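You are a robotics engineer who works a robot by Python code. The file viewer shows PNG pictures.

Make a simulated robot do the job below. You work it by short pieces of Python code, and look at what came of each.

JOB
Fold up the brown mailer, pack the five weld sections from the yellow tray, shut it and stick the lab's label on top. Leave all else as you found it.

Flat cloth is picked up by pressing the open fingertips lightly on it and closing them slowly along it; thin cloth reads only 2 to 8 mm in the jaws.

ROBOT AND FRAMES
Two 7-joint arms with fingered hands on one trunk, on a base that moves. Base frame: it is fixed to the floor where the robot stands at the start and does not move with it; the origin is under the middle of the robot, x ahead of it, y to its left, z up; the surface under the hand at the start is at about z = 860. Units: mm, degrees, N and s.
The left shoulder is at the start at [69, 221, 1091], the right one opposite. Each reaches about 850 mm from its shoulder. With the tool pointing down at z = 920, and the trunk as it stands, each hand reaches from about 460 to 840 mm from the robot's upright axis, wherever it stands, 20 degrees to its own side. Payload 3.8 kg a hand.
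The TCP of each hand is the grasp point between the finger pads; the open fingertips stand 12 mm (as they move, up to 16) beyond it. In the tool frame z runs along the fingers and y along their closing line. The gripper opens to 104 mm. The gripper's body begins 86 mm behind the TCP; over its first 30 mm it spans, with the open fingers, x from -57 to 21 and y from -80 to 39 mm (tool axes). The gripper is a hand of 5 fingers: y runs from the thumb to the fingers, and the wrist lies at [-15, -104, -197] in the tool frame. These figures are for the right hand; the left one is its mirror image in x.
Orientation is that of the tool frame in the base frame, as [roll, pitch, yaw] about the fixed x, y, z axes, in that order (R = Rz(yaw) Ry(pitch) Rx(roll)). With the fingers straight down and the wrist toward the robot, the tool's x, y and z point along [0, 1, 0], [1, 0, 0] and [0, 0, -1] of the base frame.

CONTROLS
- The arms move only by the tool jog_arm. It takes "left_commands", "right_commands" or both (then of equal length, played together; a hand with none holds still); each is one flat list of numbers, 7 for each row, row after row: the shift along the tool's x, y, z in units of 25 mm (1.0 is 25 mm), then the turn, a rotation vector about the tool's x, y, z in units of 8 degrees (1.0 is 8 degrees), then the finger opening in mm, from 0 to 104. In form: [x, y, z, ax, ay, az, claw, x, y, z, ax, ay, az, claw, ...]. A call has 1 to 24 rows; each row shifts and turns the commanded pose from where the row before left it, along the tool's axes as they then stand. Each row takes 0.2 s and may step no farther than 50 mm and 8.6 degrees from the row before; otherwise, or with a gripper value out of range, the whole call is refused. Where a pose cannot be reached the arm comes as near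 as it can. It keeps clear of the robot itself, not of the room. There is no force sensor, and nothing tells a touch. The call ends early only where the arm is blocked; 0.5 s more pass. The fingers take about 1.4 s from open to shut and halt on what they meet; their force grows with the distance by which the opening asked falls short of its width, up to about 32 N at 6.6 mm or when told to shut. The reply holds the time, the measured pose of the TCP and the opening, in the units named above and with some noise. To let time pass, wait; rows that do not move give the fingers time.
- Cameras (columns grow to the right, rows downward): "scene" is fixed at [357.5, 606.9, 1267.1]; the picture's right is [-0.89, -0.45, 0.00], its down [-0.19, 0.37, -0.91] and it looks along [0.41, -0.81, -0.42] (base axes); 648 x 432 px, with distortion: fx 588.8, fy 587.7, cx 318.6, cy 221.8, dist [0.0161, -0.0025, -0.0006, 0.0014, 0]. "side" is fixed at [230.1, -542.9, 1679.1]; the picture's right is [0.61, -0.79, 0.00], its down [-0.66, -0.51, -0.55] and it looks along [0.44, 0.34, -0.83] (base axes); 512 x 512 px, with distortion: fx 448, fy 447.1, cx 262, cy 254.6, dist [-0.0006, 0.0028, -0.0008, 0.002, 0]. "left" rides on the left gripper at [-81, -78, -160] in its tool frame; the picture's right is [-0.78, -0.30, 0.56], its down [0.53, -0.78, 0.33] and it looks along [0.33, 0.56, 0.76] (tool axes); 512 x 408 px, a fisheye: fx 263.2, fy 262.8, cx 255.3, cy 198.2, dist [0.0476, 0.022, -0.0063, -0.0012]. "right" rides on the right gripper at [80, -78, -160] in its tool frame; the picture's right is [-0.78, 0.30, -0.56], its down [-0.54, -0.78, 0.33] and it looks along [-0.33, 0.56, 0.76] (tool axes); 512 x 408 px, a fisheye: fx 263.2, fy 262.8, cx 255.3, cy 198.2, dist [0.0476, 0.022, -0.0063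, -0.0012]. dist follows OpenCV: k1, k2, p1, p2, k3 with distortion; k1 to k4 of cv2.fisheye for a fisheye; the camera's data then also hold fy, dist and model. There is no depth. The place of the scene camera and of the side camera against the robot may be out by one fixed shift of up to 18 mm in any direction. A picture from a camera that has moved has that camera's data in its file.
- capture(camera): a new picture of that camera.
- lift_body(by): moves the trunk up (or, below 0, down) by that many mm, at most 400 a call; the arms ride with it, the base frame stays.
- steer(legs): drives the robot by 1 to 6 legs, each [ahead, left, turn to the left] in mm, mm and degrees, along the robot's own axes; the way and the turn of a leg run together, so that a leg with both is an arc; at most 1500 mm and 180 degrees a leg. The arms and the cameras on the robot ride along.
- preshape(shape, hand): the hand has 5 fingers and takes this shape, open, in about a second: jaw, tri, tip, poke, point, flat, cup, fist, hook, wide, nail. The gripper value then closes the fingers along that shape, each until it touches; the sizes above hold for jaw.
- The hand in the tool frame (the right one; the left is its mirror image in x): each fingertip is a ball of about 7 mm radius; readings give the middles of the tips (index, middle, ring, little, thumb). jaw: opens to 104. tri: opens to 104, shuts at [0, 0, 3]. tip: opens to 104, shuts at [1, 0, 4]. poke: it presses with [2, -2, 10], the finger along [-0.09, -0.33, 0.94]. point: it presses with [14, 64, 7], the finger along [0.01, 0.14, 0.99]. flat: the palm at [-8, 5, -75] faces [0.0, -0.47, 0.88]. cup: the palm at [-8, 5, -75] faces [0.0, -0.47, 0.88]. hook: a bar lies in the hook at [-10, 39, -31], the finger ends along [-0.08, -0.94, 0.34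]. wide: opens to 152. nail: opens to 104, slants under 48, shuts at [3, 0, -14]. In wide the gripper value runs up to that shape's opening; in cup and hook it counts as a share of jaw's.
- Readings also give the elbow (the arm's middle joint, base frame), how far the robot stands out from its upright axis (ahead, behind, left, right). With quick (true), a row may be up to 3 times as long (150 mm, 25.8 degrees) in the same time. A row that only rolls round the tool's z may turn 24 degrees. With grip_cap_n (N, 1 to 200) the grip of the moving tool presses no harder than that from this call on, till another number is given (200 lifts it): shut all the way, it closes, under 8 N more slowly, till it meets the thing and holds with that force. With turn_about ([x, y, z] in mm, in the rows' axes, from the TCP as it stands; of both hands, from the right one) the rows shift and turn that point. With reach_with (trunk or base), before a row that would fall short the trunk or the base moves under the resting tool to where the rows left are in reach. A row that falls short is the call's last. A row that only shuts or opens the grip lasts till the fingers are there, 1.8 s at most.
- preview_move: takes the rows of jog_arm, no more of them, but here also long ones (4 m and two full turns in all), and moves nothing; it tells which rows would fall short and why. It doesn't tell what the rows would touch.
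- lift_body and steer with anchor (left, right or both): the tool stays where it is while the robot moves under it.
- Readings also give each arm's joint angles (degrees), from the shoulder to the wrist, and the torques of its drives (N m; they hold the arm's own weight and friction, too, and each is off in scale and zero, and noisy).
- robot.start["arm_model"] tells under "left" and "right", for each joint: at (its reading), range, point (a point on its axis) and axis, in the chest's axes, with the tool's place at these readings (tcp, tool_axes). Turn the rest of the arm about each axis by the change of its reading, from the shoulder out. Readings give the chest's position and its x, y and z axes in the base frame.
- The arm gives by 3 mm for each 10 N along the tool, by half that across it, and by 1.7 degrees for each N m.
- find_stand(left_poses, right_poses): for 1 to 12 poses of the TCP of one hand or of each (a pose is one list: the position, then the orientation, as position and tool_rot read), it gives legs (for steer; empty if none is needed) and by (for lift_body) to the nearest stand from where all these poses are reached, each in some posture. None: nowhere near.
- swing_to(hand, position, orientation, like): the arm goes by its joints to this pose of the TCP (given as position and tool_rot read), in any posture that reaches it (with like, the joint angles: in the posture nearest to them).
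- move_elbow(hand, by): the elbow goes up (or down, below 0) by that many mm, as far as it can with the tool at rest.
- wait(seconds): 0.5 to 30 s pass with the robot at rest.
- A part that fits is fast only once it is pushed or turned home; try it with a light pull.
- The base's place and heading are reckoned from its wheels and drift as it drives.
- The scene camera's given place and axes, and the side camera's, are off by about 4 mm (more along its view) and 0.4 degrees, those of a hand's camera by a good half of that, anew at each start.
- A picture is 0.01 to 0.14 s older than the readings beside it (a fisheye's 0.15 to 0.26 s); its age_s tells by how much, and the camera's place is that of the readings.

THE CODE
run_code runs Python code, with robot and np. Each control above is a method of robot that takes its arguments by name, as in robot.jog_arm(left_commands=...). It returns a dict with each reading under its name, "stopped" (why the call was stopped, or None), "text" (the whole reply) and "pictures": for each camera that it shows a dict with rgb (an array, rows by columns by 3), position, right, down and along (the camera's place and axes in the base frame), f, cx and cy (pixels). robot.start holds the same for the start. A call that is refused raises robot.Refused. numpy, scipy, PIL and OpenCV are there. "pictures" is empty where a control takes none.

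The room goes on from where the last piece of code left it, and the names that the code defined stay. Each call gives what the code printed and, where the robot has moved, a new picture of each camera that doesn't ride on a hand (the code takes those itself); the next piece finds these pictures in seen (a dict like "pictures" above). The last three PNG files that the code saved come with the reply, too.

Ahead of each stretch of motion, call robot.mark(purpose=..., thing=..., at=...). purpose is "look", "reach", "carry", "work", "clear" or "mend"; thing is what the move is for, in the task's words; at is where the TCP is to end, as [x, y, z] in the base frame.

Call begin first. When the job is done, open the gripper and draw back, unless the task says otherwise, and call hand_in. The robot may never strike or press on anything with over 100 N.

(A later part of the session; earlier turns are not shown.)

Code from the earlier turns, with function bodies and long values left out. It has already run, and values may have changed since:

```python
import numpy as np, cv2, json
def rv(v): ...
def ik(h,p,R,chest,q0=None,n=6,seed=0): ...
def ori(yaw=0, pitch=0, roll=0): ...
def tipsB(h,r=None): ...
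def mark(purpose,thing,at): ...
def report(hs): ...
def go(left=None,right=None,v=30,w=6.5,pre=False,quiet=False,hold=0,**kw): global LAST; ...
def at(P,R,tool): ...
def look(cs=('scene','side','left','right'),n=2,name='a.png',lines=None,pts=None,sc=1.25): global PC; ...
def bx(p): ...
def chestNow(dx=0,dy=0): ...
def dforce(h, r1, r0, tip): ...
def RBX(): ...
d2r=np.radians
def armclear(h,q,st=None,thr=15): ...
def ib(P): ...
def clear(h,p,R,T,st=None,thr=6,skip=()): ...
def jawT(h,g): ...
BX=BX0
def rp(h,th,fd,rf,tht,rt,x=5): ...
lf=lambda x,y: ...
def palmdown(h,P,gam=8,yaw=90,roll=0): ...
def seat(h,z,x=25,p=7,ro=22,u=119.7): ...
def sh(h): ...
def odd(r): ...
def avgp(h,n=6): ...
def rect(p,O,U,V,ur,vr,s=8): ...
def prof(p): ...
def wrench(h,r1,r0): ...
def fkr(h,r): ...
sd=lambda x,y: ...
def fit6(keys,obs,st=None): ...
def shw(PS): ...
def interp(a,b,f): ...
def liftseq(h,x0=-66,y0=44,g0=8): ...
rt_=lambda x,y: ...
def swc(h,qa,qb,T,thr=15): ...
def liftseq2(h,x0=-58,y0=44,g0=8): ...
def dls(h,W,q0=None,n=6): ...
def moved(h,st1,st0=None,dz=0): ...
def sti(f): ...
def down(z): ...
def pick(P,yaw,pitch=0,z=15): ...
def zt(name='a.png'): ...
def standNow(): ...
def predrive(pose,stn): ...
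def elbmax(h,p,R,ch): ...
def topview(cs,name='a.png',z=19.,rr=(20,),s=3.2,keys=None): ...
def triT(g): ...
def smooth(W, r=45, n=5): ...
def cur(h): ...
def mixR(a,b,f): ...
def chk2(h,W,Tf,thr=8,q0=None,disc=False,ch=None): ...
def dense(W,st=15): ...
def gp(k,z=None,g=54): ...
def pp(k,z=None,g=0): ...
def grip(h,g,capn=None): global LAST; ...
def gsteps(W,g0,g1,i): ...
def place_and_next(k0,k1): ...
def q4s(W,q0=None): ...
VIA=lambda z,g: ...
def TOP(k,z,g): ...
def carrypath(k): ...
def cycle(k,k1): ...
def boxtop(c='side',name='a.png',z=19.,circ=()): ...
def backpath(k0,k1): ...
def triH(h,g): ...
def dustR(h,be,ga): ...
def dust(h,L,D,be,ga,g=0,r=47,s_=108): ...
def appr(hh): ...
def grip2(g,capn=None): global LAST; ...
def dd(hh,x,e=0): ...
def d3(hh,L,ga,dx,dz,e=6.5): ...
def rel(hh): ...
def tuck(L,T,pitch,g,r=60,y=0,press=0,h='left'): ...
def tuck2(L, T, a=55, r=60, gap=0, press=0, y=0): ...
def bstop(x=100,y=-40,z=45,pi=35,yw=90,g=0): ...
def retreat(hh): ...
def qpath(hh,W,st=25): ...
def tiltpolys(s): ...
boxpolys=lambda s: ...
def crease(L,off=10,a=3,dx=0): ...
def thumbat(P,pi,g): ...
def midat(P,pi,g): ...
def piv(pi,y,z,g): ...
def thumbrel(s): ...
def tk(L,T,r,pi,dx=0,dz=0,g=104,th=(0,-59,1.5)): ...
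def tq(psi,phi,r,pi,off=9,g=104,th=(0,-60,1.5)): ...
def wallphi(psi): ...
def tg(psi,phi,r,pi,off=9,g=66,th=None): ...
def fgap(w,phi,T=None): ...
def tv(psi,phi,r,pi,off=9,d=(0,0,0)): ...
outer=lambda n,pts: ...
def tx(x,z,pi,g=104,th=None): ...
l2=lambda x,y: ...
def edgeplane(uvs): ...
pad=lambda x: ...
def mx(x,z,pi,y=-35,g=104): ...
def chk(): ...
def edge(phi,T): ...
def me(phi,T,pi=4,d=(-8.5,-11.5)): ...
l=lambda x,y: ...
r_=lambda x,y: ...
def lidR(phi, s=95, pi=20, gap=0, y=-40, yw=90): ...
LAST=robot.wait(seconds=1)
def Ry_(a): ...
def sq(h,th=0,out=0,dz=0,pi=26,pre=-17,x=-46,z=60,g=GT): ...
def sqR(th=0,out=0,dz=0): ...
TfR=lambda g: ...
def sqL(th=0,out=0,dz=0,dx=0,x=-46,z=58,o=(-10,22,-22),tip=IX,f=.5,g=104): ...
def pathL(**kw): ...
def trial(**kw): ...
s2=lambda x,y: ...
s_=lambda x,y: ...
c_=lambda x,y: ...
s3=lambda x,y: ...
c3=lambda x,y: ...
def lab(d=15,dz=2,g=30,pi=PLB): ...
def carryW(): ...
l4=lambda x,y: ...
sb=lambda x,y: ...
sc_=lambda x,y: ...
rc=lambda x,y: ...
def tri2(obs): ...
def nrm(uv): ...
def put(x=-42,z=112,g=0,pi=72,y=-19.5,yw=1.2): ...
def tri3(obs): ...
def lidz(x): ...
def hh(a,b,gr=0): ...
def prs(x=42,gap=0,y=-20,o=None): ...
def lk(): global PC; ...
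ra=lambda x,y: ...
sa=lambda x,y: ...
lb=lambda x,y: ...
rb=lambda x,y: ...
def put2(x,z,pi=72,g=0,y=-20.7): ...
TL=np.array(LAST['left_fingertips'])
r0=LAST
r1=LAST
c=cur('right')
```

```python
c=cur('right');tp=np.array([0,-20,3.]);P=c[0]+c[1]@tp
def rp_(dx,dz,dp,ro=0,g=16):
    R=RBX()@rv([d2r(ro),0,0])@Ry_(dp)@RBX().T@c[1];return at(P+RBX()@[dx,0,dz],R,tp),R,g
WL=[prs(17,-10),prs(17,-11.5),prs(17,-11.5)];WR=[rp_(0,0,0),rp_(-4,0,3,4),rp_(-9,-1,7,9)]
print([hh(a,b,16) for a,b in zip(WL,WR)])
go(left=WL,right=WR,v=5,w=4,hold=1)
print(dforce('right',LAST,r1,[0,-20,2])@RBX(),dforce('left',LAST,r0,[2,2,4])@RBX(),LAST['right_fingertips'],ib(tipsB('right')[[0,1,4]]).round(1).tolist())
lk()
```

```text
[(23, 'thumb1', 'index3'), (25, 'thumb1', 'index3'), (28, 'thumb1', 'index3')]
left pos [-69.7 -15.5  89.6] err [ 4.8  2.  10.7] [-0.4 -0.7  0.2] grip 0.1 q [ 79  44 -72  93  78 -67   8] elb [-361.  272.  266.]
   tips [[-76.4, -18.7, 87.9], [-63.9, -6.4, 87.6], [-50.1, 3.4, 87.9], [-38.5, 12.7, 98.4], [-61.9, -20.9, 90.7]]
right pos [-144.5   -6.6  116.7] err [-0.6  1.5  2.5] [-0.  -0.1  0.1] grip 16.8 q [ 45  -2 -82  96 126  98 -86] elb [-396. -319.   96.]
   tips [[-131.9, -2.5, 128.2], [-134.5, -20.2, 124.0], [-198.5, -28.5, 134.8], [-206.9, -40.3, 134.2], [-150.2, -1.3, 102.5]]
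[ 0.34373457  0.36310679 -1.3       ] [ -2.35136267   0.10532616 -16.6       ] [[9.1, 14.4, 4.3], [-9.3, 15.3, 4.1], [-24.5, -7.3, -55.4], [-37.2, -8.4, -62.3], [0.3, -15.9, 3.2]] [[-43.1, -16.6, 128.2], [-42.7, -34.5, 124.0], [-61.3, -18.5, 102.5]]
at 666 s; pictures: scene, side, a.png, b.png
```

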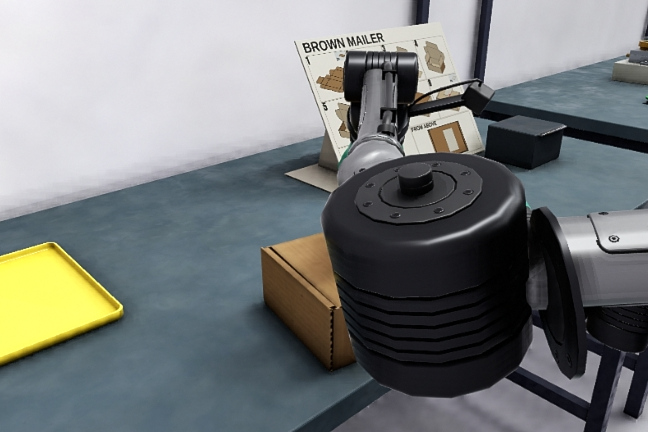

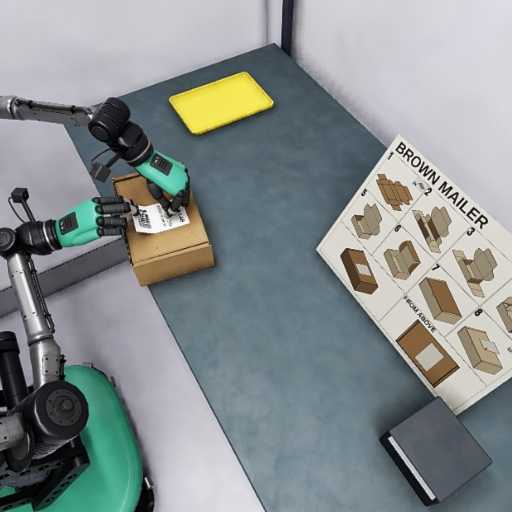

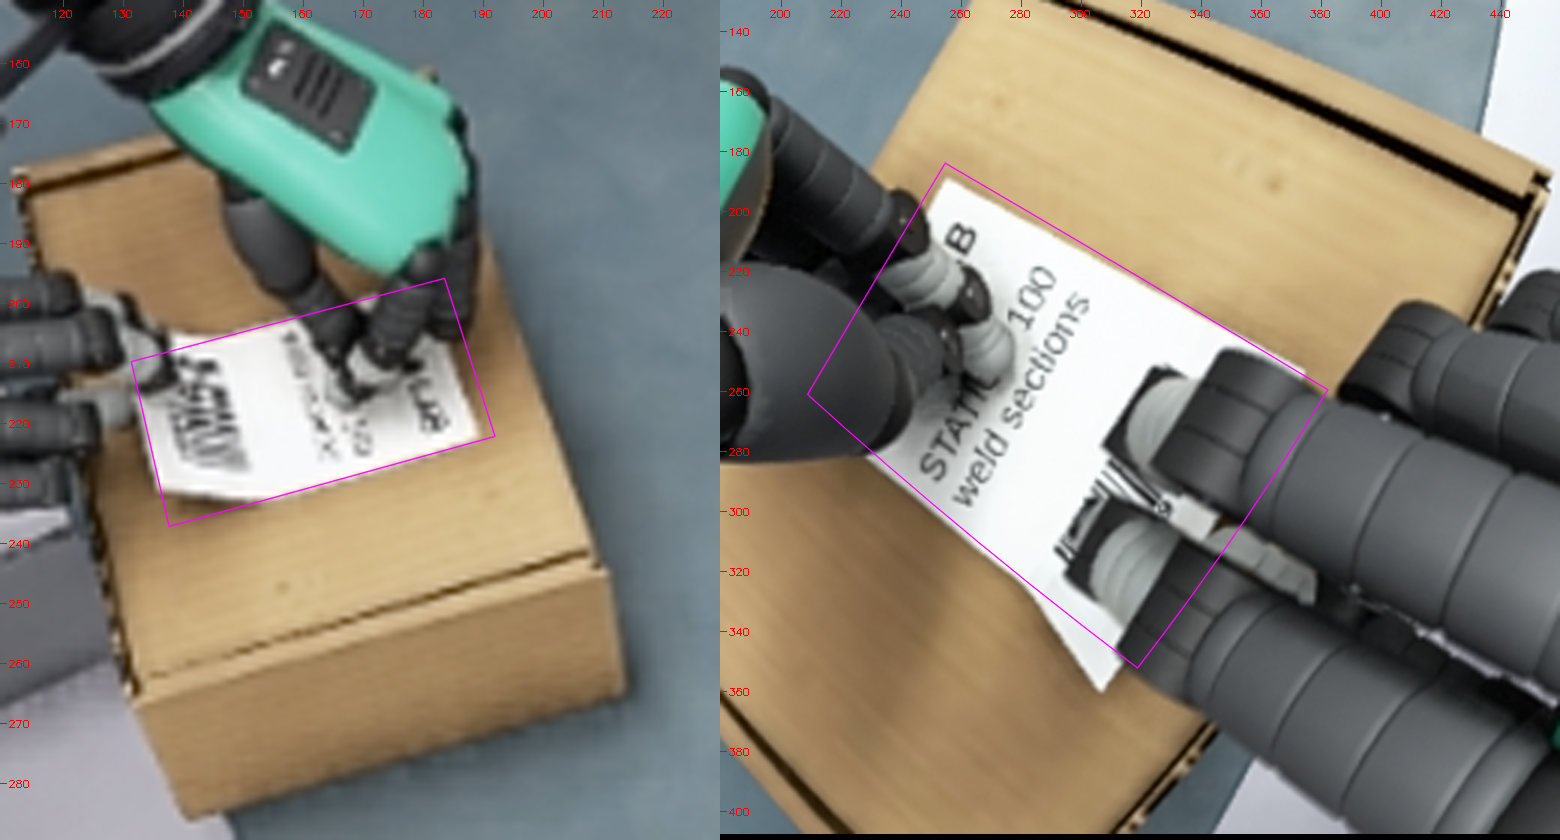

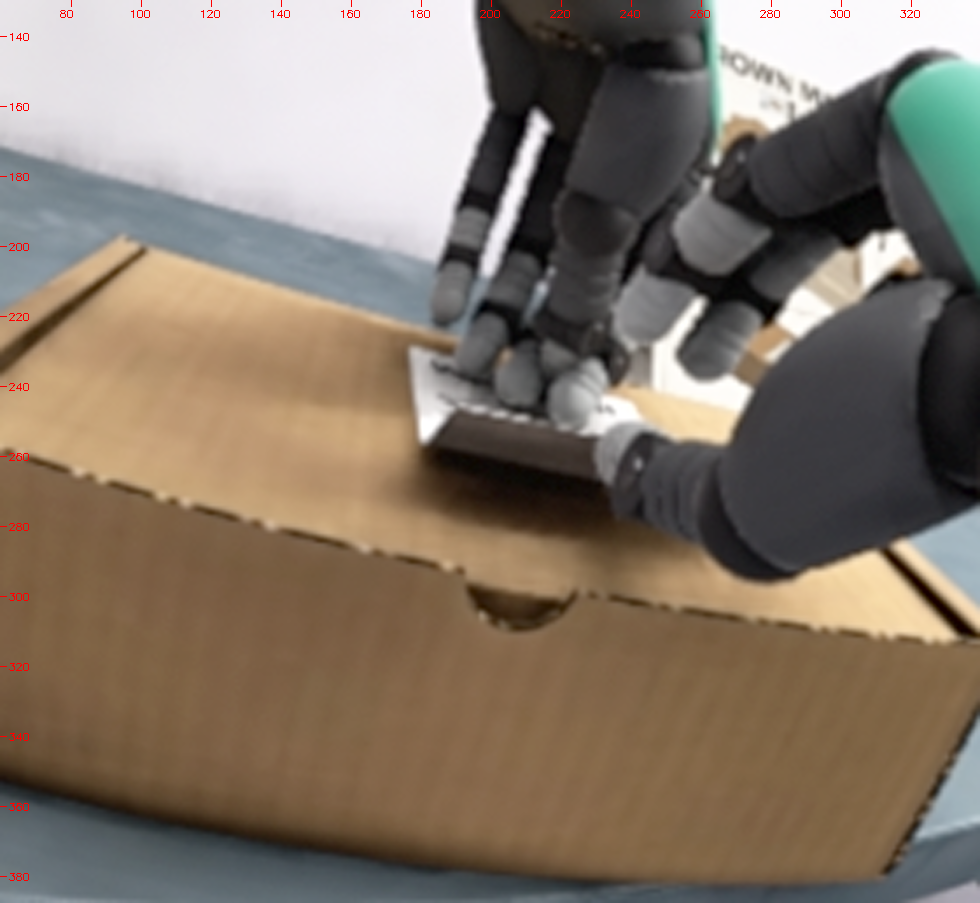

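```python
TL=np.array(LAST['left_fingertips'])
def psh(x,z=42,y=-5,pi=50): R=RBX()@ori(0,pi);return at(bx((x,y,z)),R,(0,15,4)),R,16
c=cur('right')
WR=[(c[0]+RBX()@[-14,0,2],c[1],16),(c[0]+RBX()@[-45,0,2],c[1],16),psh(-112,95,-14,52),psh(-116,62,-8),psh(-112,48)]
WL=[prs(17,0),prs(20,10),prs(36,11),prs(39,3),prs(39,-6.5)]
q=chk2('right',dense([c]+WR,10)[1:],TfR,6)
print(hh(prs(-48,-9),WR[-1],16),hh(prs(-48,8),WR[-1],16))
q=chk2('left',[prs(x,0) for x in (20,-19,-48)],lambda g:TL,-3)
mark('work',"the lab's label: press it down all along",prs(-48,-9)[0])
ok=go(left=WL,right=WR,v=20,hold=2,quiet=True)
print(ok,dforce('left',LAST,r0,[2,2,4])@RBX(),ib(tipsB('left')[:2]).round(1).tolist());report(['right'])
lk()
```

```text
e0 elbow y 316 [39, -8, -90, 87, 126, 103, -94] {}
(42, 'index3', 'middle2') (47, 'index3', 'middle2')
e0 elbow y 306 [77, 54, -72, 109, 76, -67, 15] {}
True [ 0.76162071  2.66644593 -8.6       ] [[38.1, -25.9, 88.6], [47.0, -11.5, 87.9]]
right pos [-210.6   22.6   40.9] err [-0.3 -0.   1.8] [ 0.2 -0.2 -0. ] grip 16.8 q [ 37  -8 -88  87 122 101 -95] elb [-436. -286.   79.]
   tips [[-196.7, 29.5, 49.2], [-199.4, 11.3, 50.0], [-261.3, 6.3, 70.7], [-269.4, -5.2, 74.2], [-218.2, 24.3, 26.6]]
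at 669 s; pictures: scene, side, a.png, b.png
```

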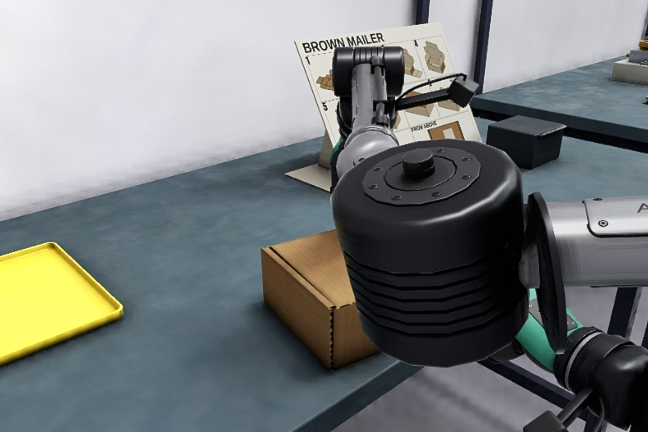

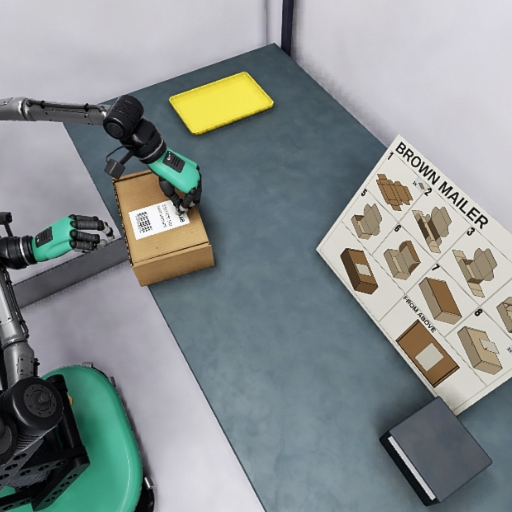

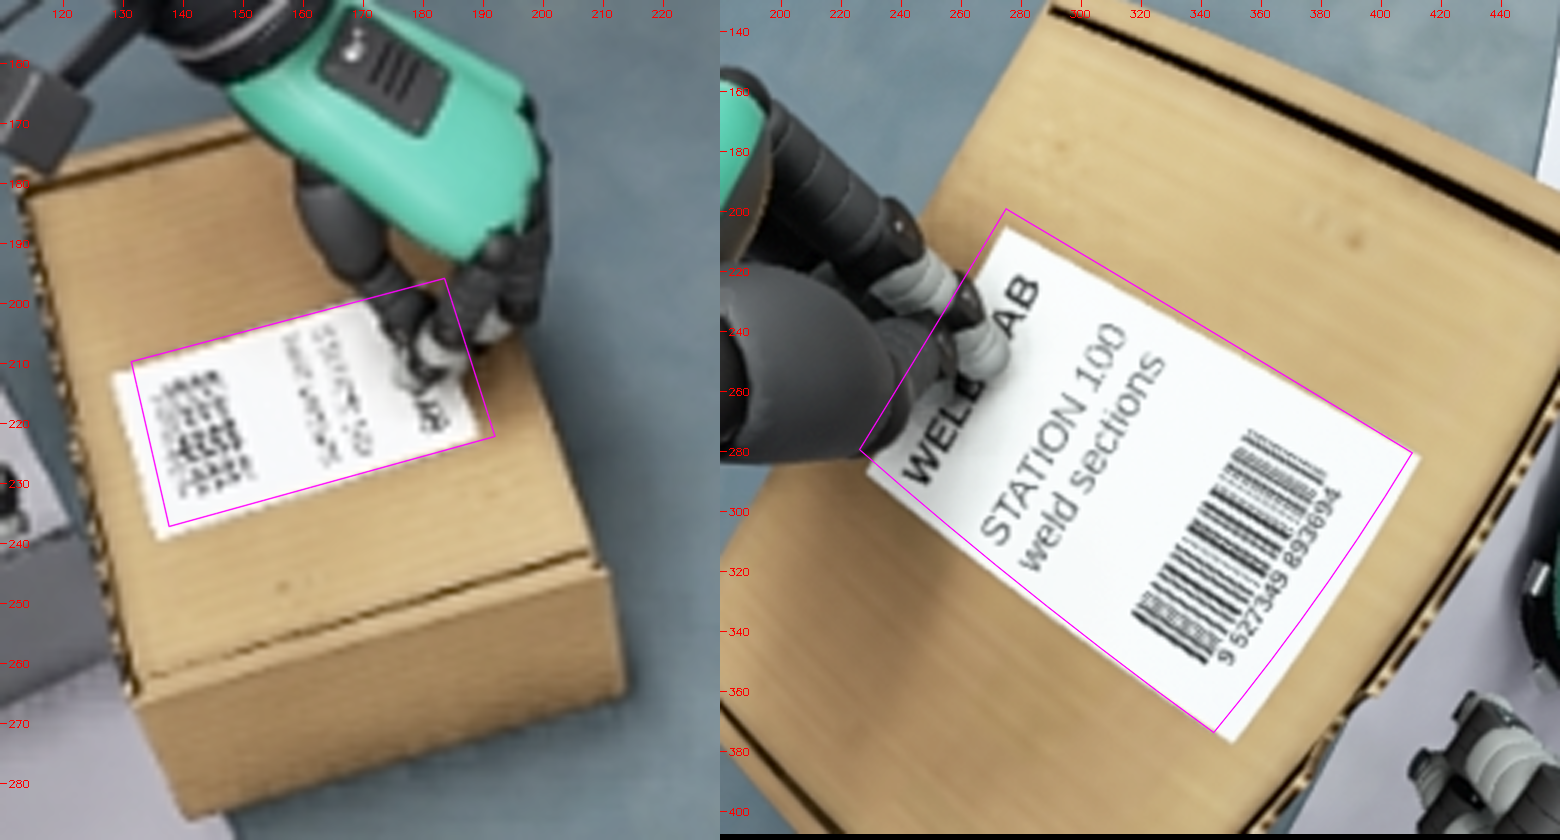

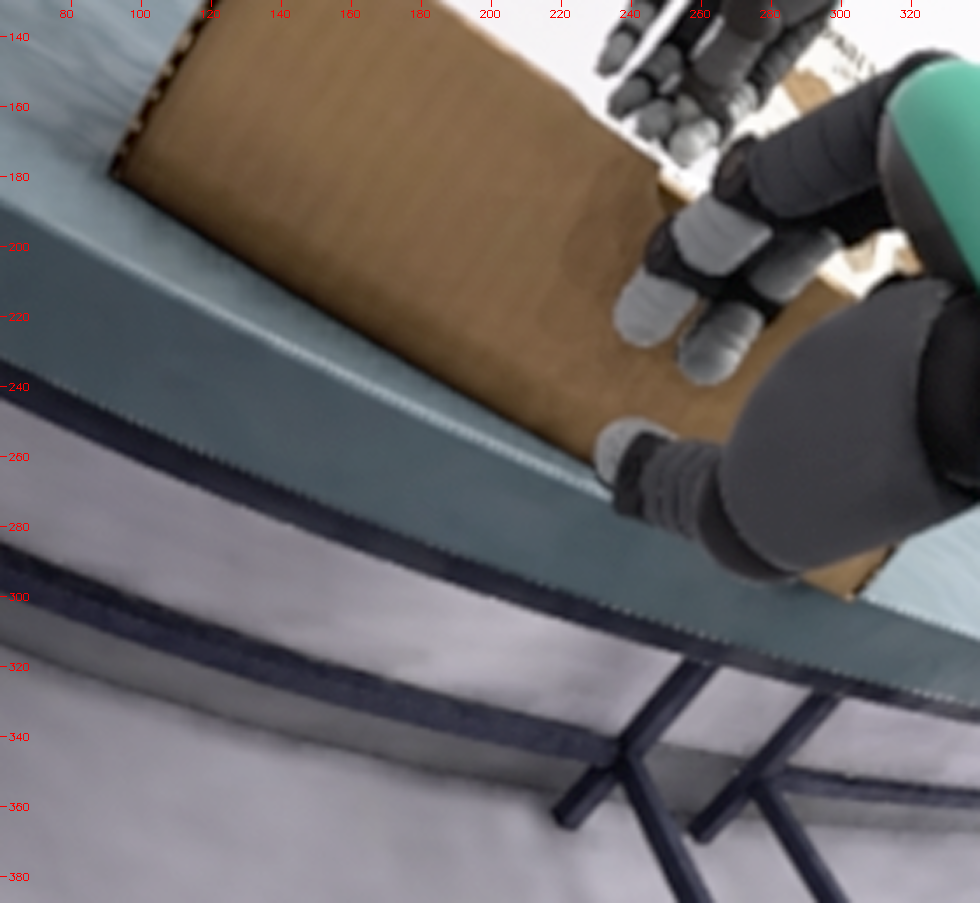

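```python
x0=39
for x,dp in ((7,-7.5),(-21,-8.5),(-49,-9.5)):
    go(left=[prs(x0-1,7),prs(x+3,8),prs(x,1),prs(x,dp)],v=16,hold=2,quiet=True);x0=x
    print(dforce('left',LAST,r0,[2,2,4])@RBX(),ib(tipsB('left')[:2]).round(1).tolist())
lk()
```

```text
[ -2.8223189   -1.29403091 -11.2       ] [[5.4, -24.4, 87.4], [15.0, -11.3, 87.1]]
[  0.90145878   0.66134111 -13.1       ] [[-25.3, -23.2, 86.4], [-17.1, -8.3, 87.4]]
[ -0.61836414   2.4305608  -17.9       ] [[-49.3, -24.0, 85.7], [-43.2, -10.6, 86.5]]
at 677 s; pictures: scene, side, a.png, b.png
```

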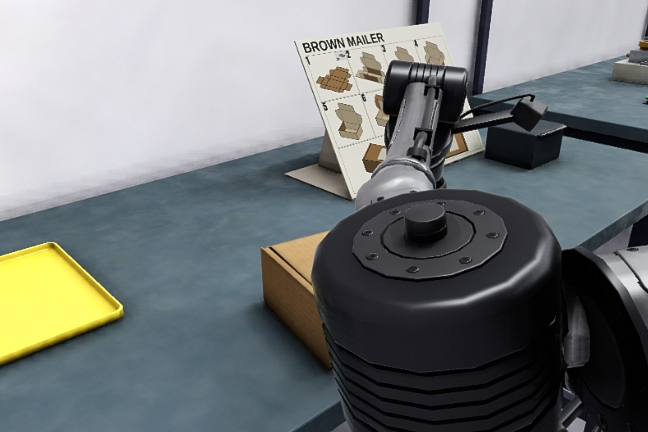

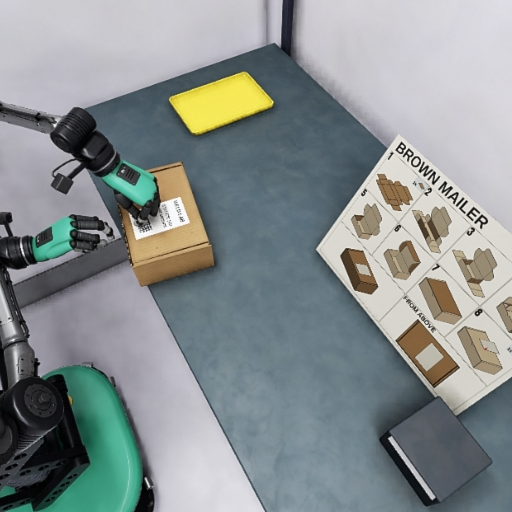

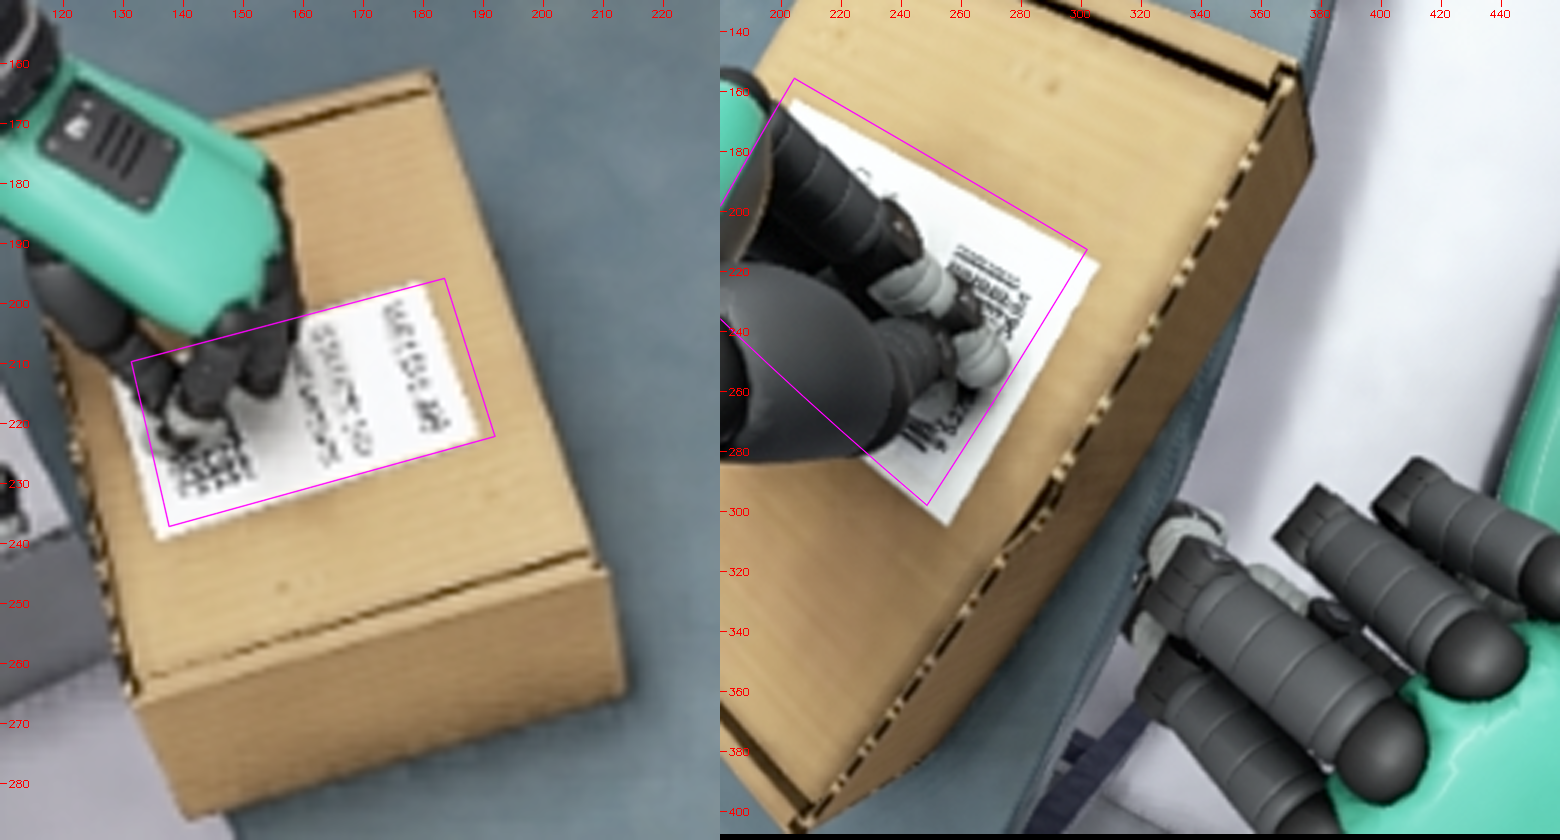

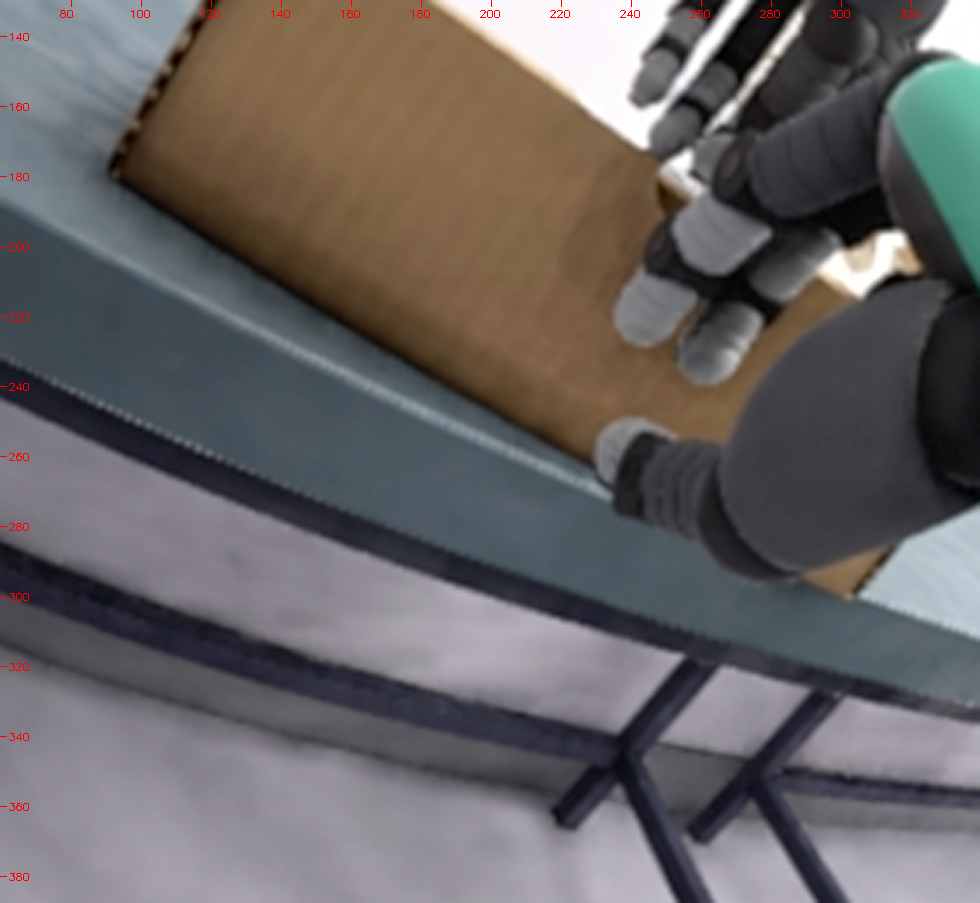

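```python
cl=cur('left');Rl=RBX()@ori(-20,-2,0)
WL=[(cl[0]+[0,0,22],cl[1],0),(cl[0]+[0,5,55],cl[1],20),(bx((-42,25,175)),interp(cl,(cl[0],Rl),.5)[1],60),(bx((-40,85,215)),Rl,104)]
WR=[psh(-104,50,-8),psh(-90,52,-10),psh(-66,52,-10),psh(-40,52,-10)]
q=np.array(LAST['right_joint angles'])
for w in WR:
    e,q=ik('right',w[0],w[1],chestNow(),q,n=1);print(round(e),q.round(),clear('right',w[0],w[1],TfR(16),dict(BX,x=BX['x']+100),15),armclear('right',q,dict(BX,x=BX['x']+100)))
chk2('left',WL[1:],lambda g:jawT('left',g),8);print([hh(a,b,16) for a,b in zip(WL,WR)])
mark('mend','mailer: slide it back from the edge of the bench',WR[-1][0])
go(left=WL,right=WR,v=18)
look(n=3)
```

```text
0 [ 37.  -8. -87.  88. 123. 100. -96.]  
0 [ 38.  -7. -86.  88. 124.  99. -96.]  
0 [ 40.  -6. -84.  86. 125.  96. -95.]  
0 [ 41.  -6. -82.  83. 127.  93. -94.]  
e0 elbow y 342 [86, 66, -62, 108, 85, -74, 12] {}
[(41, 'index3', 'middle2'), (43, 'index3', 'middle1'), (74, 'index3', 'index1'), (123, 'index3', 'index1')]
left pos [-109.5   98.3  215.4] err [2.2 1.2 0.4] [-0.2  0.1  0.1] grip 17.0 q [ 86  66 -62 108  85 -74  12] elb [-438.  345.  310.]
   tips [[-111.6, 93.0, 219.4], [-103.0, 106.4, 223.6], [-69.1, 107.0, 214.2], [-56.9, 116.3, 224.9], [-99.7, 93.1, 223.2]]
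right pos [-140.8    6.2   44.5] err [-0.5  0.6  1.4] [ 0.1 -0.3  0.1] grip 16.3 q [ 44  -6 -84  84 130  95 -93] elb [-403. -298.   98.]
   tips [[-126.9, 13.1, 52.9], [-129.4, -3.4, 53.5], [-191.5, -10.2, 74.2], [-199.6, -21.7, 77.7], [-148.3, 7.8, 30.2]]
at 680 s; pictures: scene, side, a.png
```

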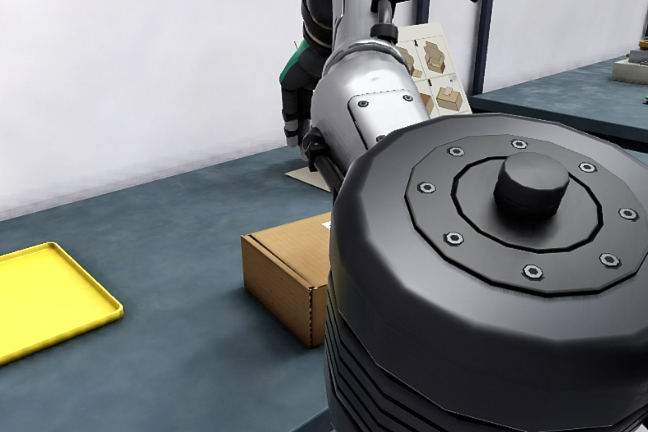

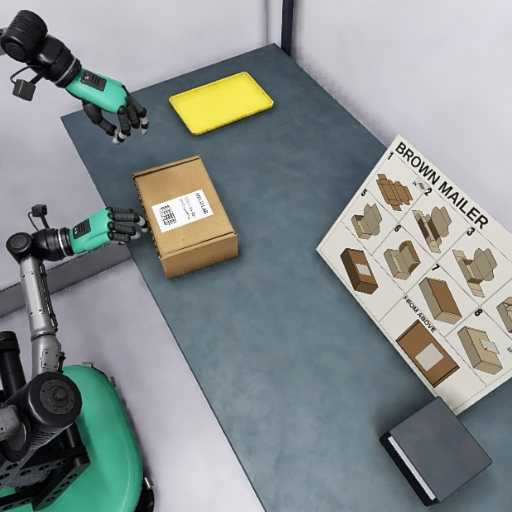

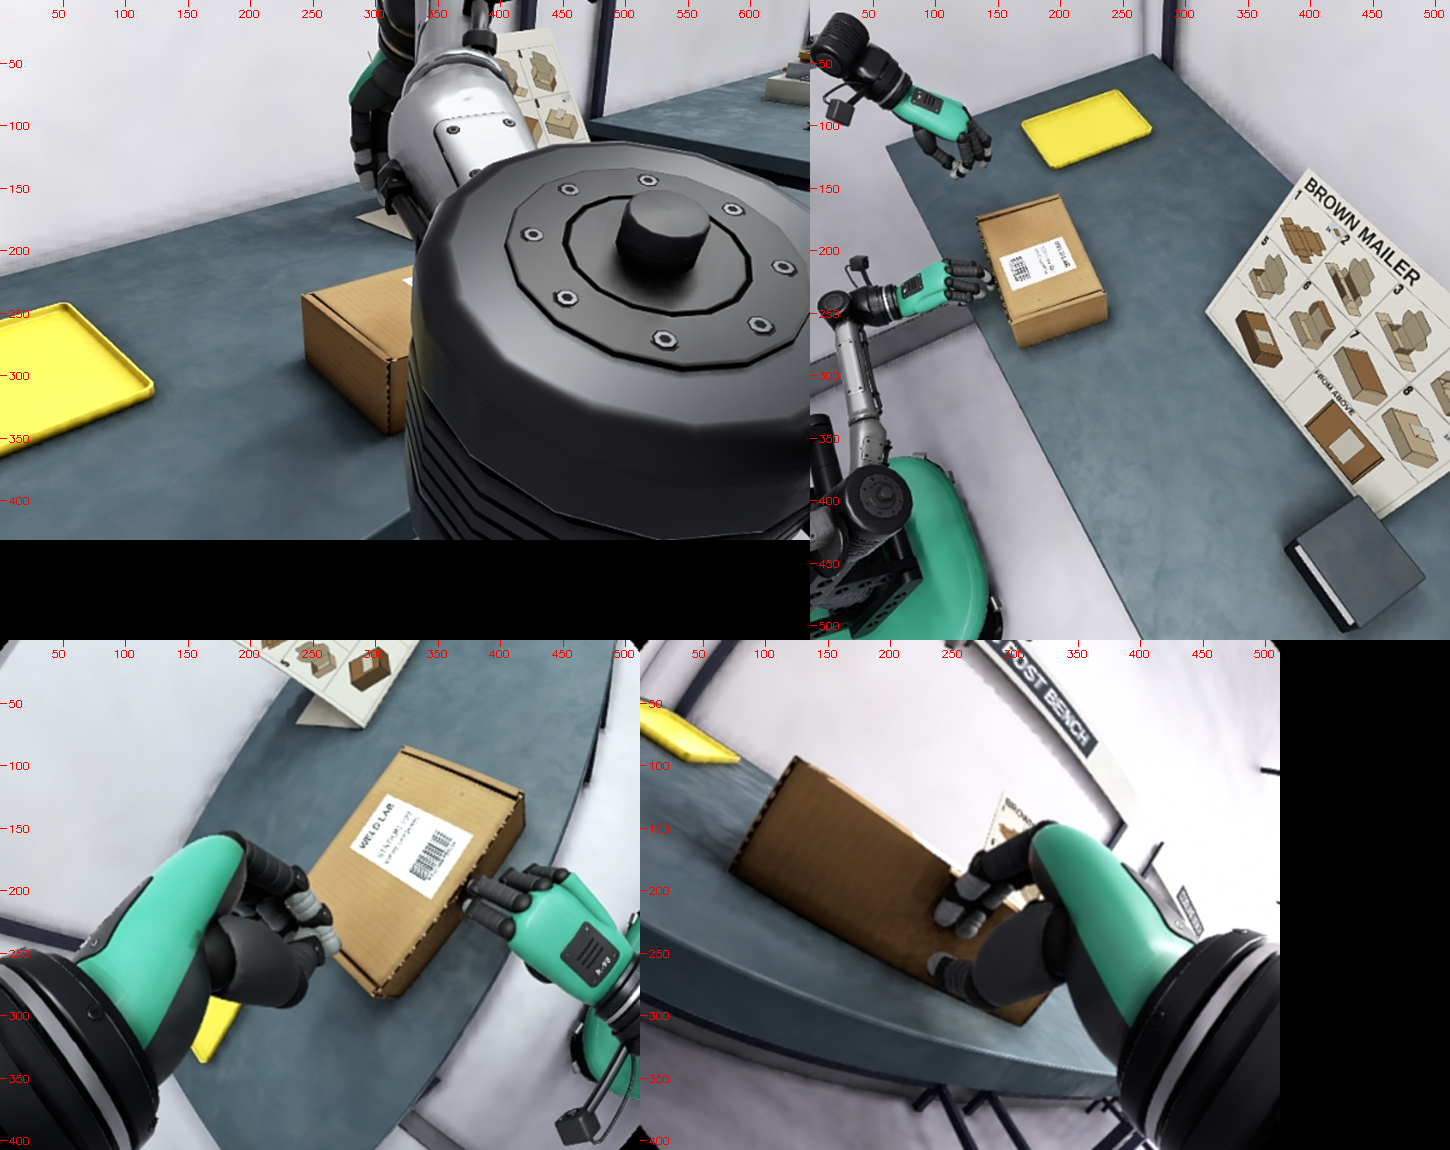

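```python
c=cur('right')
a=psh(-85,78,-25);b=(bx((-125,-190,175)),RBX()@ori(5,40),104)
WR=smooth([c,a,b],[25]);WR=[(w[0],w[1],16 if i<3 else 104) for i,w in enumerate(WR)]
chk2('right',dense([c]+WR,15)[1:],TfR,3)
mark('clear','finished mailer: hands clear',b[0])
go(right=WR,v=30,hold=2)
print(LAST['left_grip_width'],LAST['left_fingertips'],LAST['right_grip_width'])
look(n=4)
```

```text
e9 elbow y 436 [30, 16, -68, 142, 133, 105, -129] {'middle3/L': (-9.0, 0), 'index3/L': (-9.0, 0), 'index2/L': (-3.0, 0), 'thumb3/F': (-3.0, 0), 'middle2/L': (-3.0, 0), 'thumb3/T': (1.0, 0), 'index3/T': (-7.0, 1), 'middle3/T': (-7.0, 1), 'index2/T': (3.0, 0), 'index3/F': (-7.0, 2), 'middle3/F': (-7.0, 2), 'index2/F': (3.0, 1)}
STOPPED None ['right hand out of reach, approached as far as the arm can: row 14 (row 14: joint 4 at its end (1 is at the shoulder); short by 4.0 mm and 0.0 degrees)']
right pos [-241.3 -156.5  175.3] err [0.5 3.2 0.3] [-0.1 -0.2  0.3] grip 97.9 q [  22   15  -63  144  130   98 -134] elb [-488. -404.   50.]
   tips [[-193.4, -151.3, 210.3], [-195.3, -168.7, 210.6], [-284.4, -177.6, 212.9], [-290.6, -189.9, 217.5], [-285.0, -152.8, 135.3]]
101.2 [[-5.8, 56.7, 2.6], [10.8, 59.4, 4.2], [27.7, 59.9, 1.8], [43.6, 57.5, -19.0], [-0.7, -60.7, 1.8]] 97.9
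at 684 s; pictures: scene, side, a.png
```

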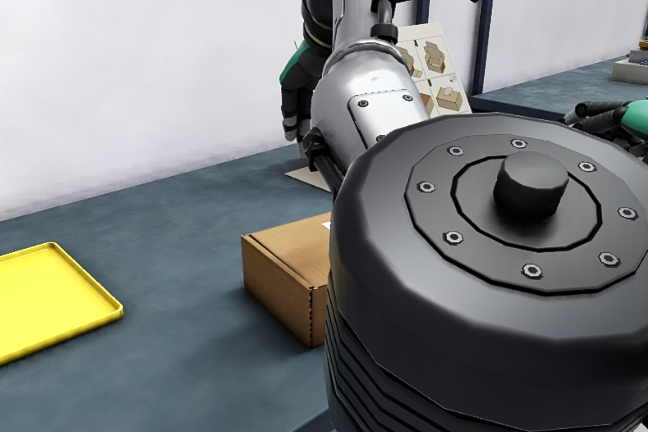

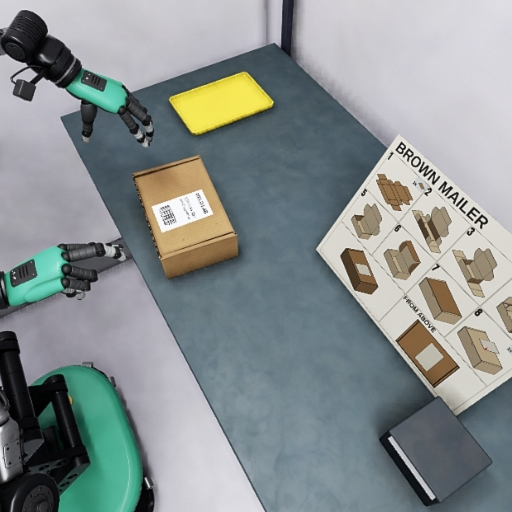

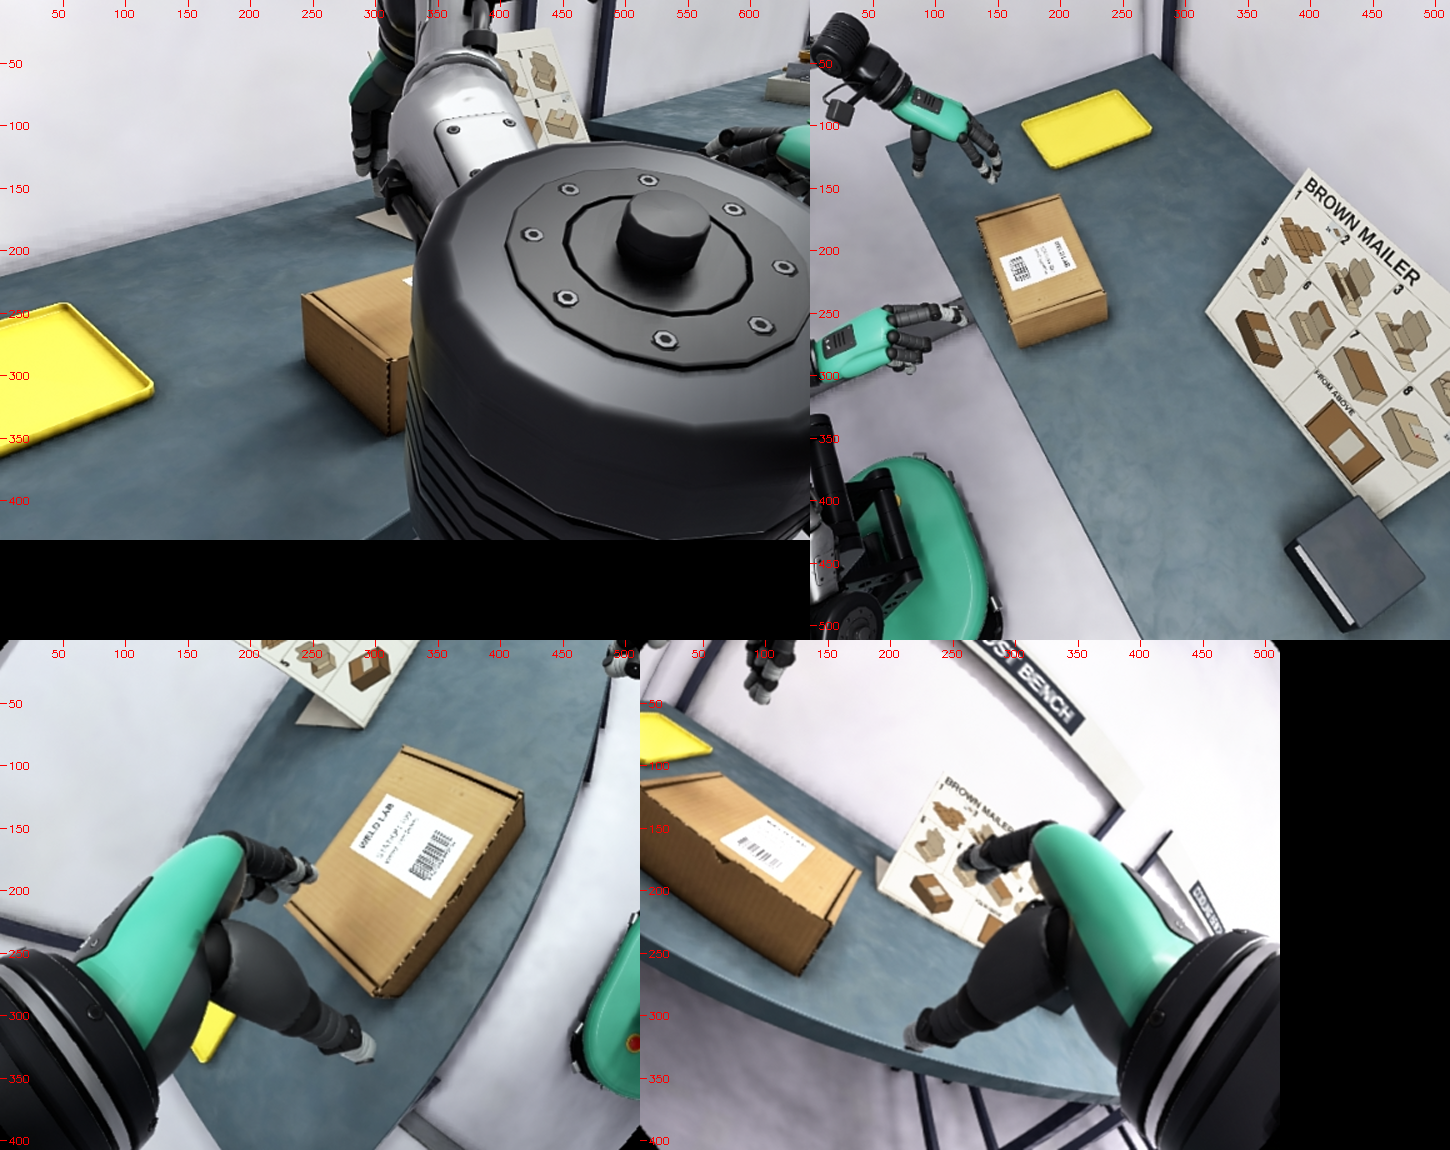

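```python
r = robot.wait(seconds=2)
print(r['text'][:1500])
from PIL import Image
for c in ['scene','side']:
    p = robot.capture(camera=c)
    pic = p['pictures'][c] if 'pictures' in p else p
    im = Image.fromarray(np.asarray(pic['rgb']).astype(np.uint8))
    im = im.resize((im.width*2, im.height*2), Image.LANCZOS)
    im.save(f'final_{c}.png')
```

```text
t: 687.8
left_position: [600.7, 105.4, 1075.3]
left_tool_rot: [-178.0, 0.2, 37.7]
left_grip_width: 101.2
left_shape: jaw
left_fingertips: [[-5.8, 56.7, 2.6], [10.8, 59.4, 4.2], [27.7, 59.9, 1.8], [43.6, 57.5, -19.0], [-0.7, -60.7, 1.8]]
left_joint angles: [85.7, 66.2, -62.3, 108.3, 84.9, -74.3, 11.6]
left_joint torques: [12.12, 1.72, 8.2, 0.03, -0.01, 0.61, 0.15]
left_elbow: [393.0, 459.5, 1170.2]
right_position: [383.6, -79.2, 1036.1]
right_tool_rot: [139.6, 0.1, 62.8]
right_grip_width: 97.9
right_shape: tri
right_fingertips: [[8.8, 58.8, 3.8], [-8.7, 58.5, 3.3], [-24.5, -7.3, -55.4], [-37.2, -8.4, -62.3], [0.4, -59.3, 2.2]]
right_joint angles: [22.5, 14.6, -63.1, 143.9, 130.3, 98.0, -133.7]
right_joint torques: [7.09, -2.77, 2.42, 5.58, -0.84, -0.84, -0.04]
right_elbow: [54.5, -211.5, 905.0]
trunk travel left (down, up): [-258.0, 198.0]
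robot x, y, heading: [34.8, 88.5, -22.9]
stands out: [593.0, 384.0, 552.0, 348.0]
chest position: [38.1, 87.0, 1187.1]
chest axes: [[0.9175, -0.3838, -0.1048], [0.3859, 0.9225, -0.0001], [0.0967, -0.0403, 0.9945]]
at 688 s; pictures: scene, side, final_scene.png, final_side.png
```

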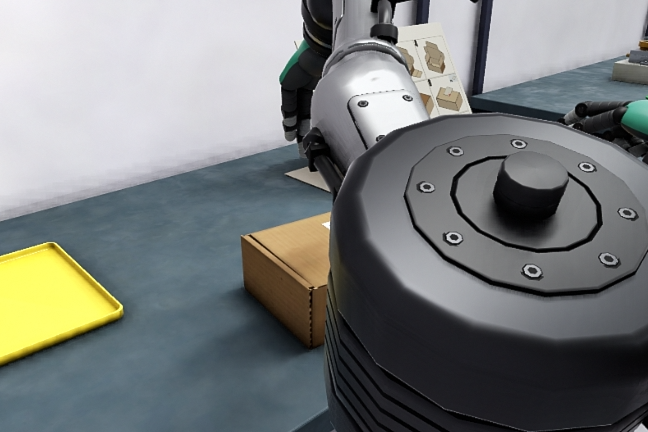

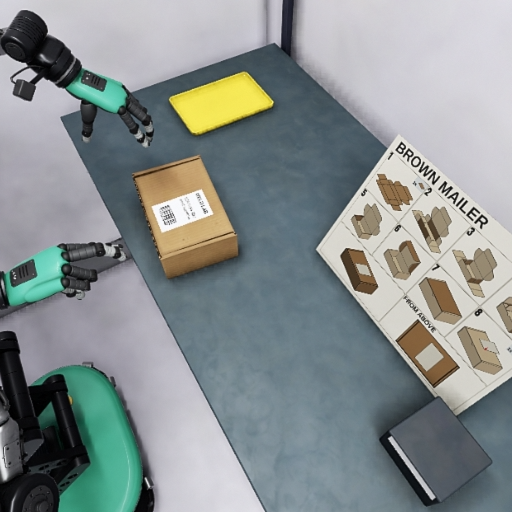

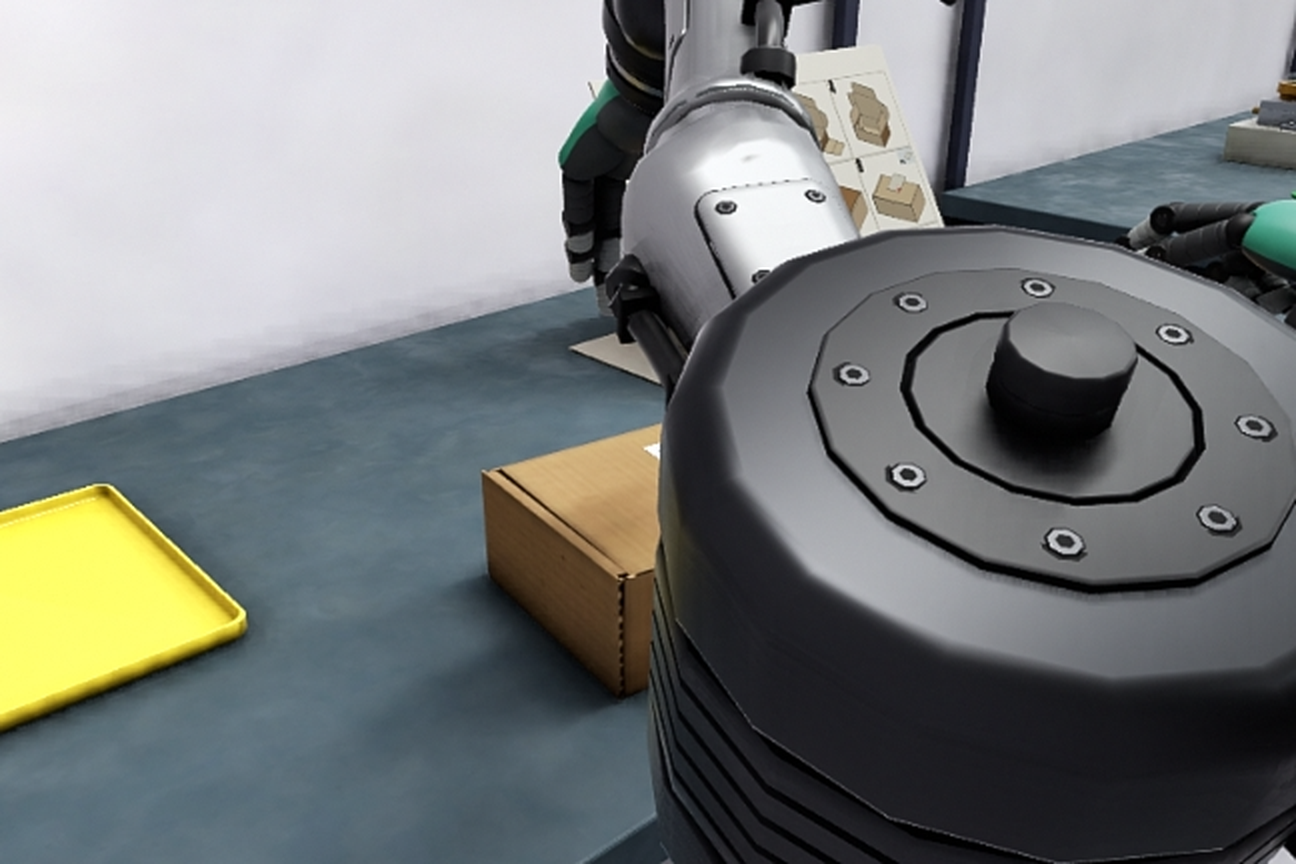

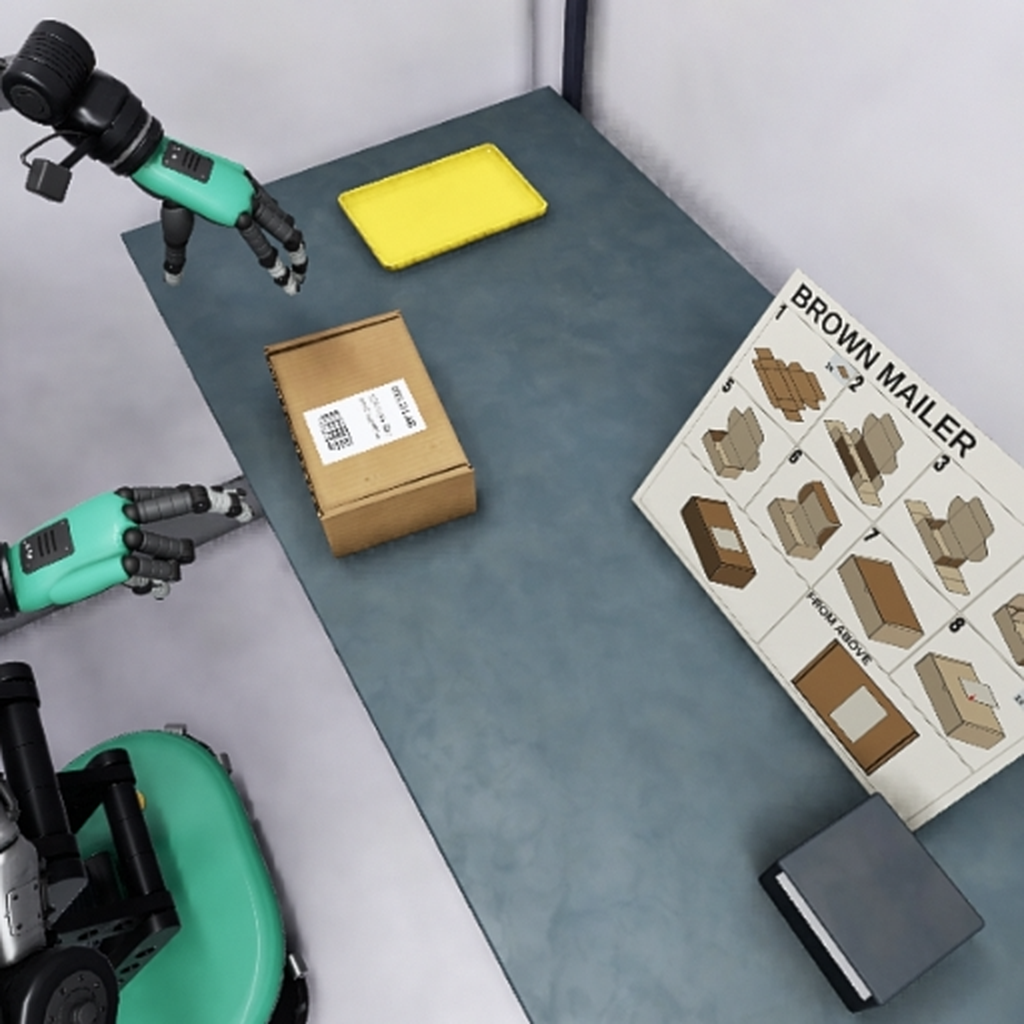

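Request:
hand_in()

```text
Handed in.
```

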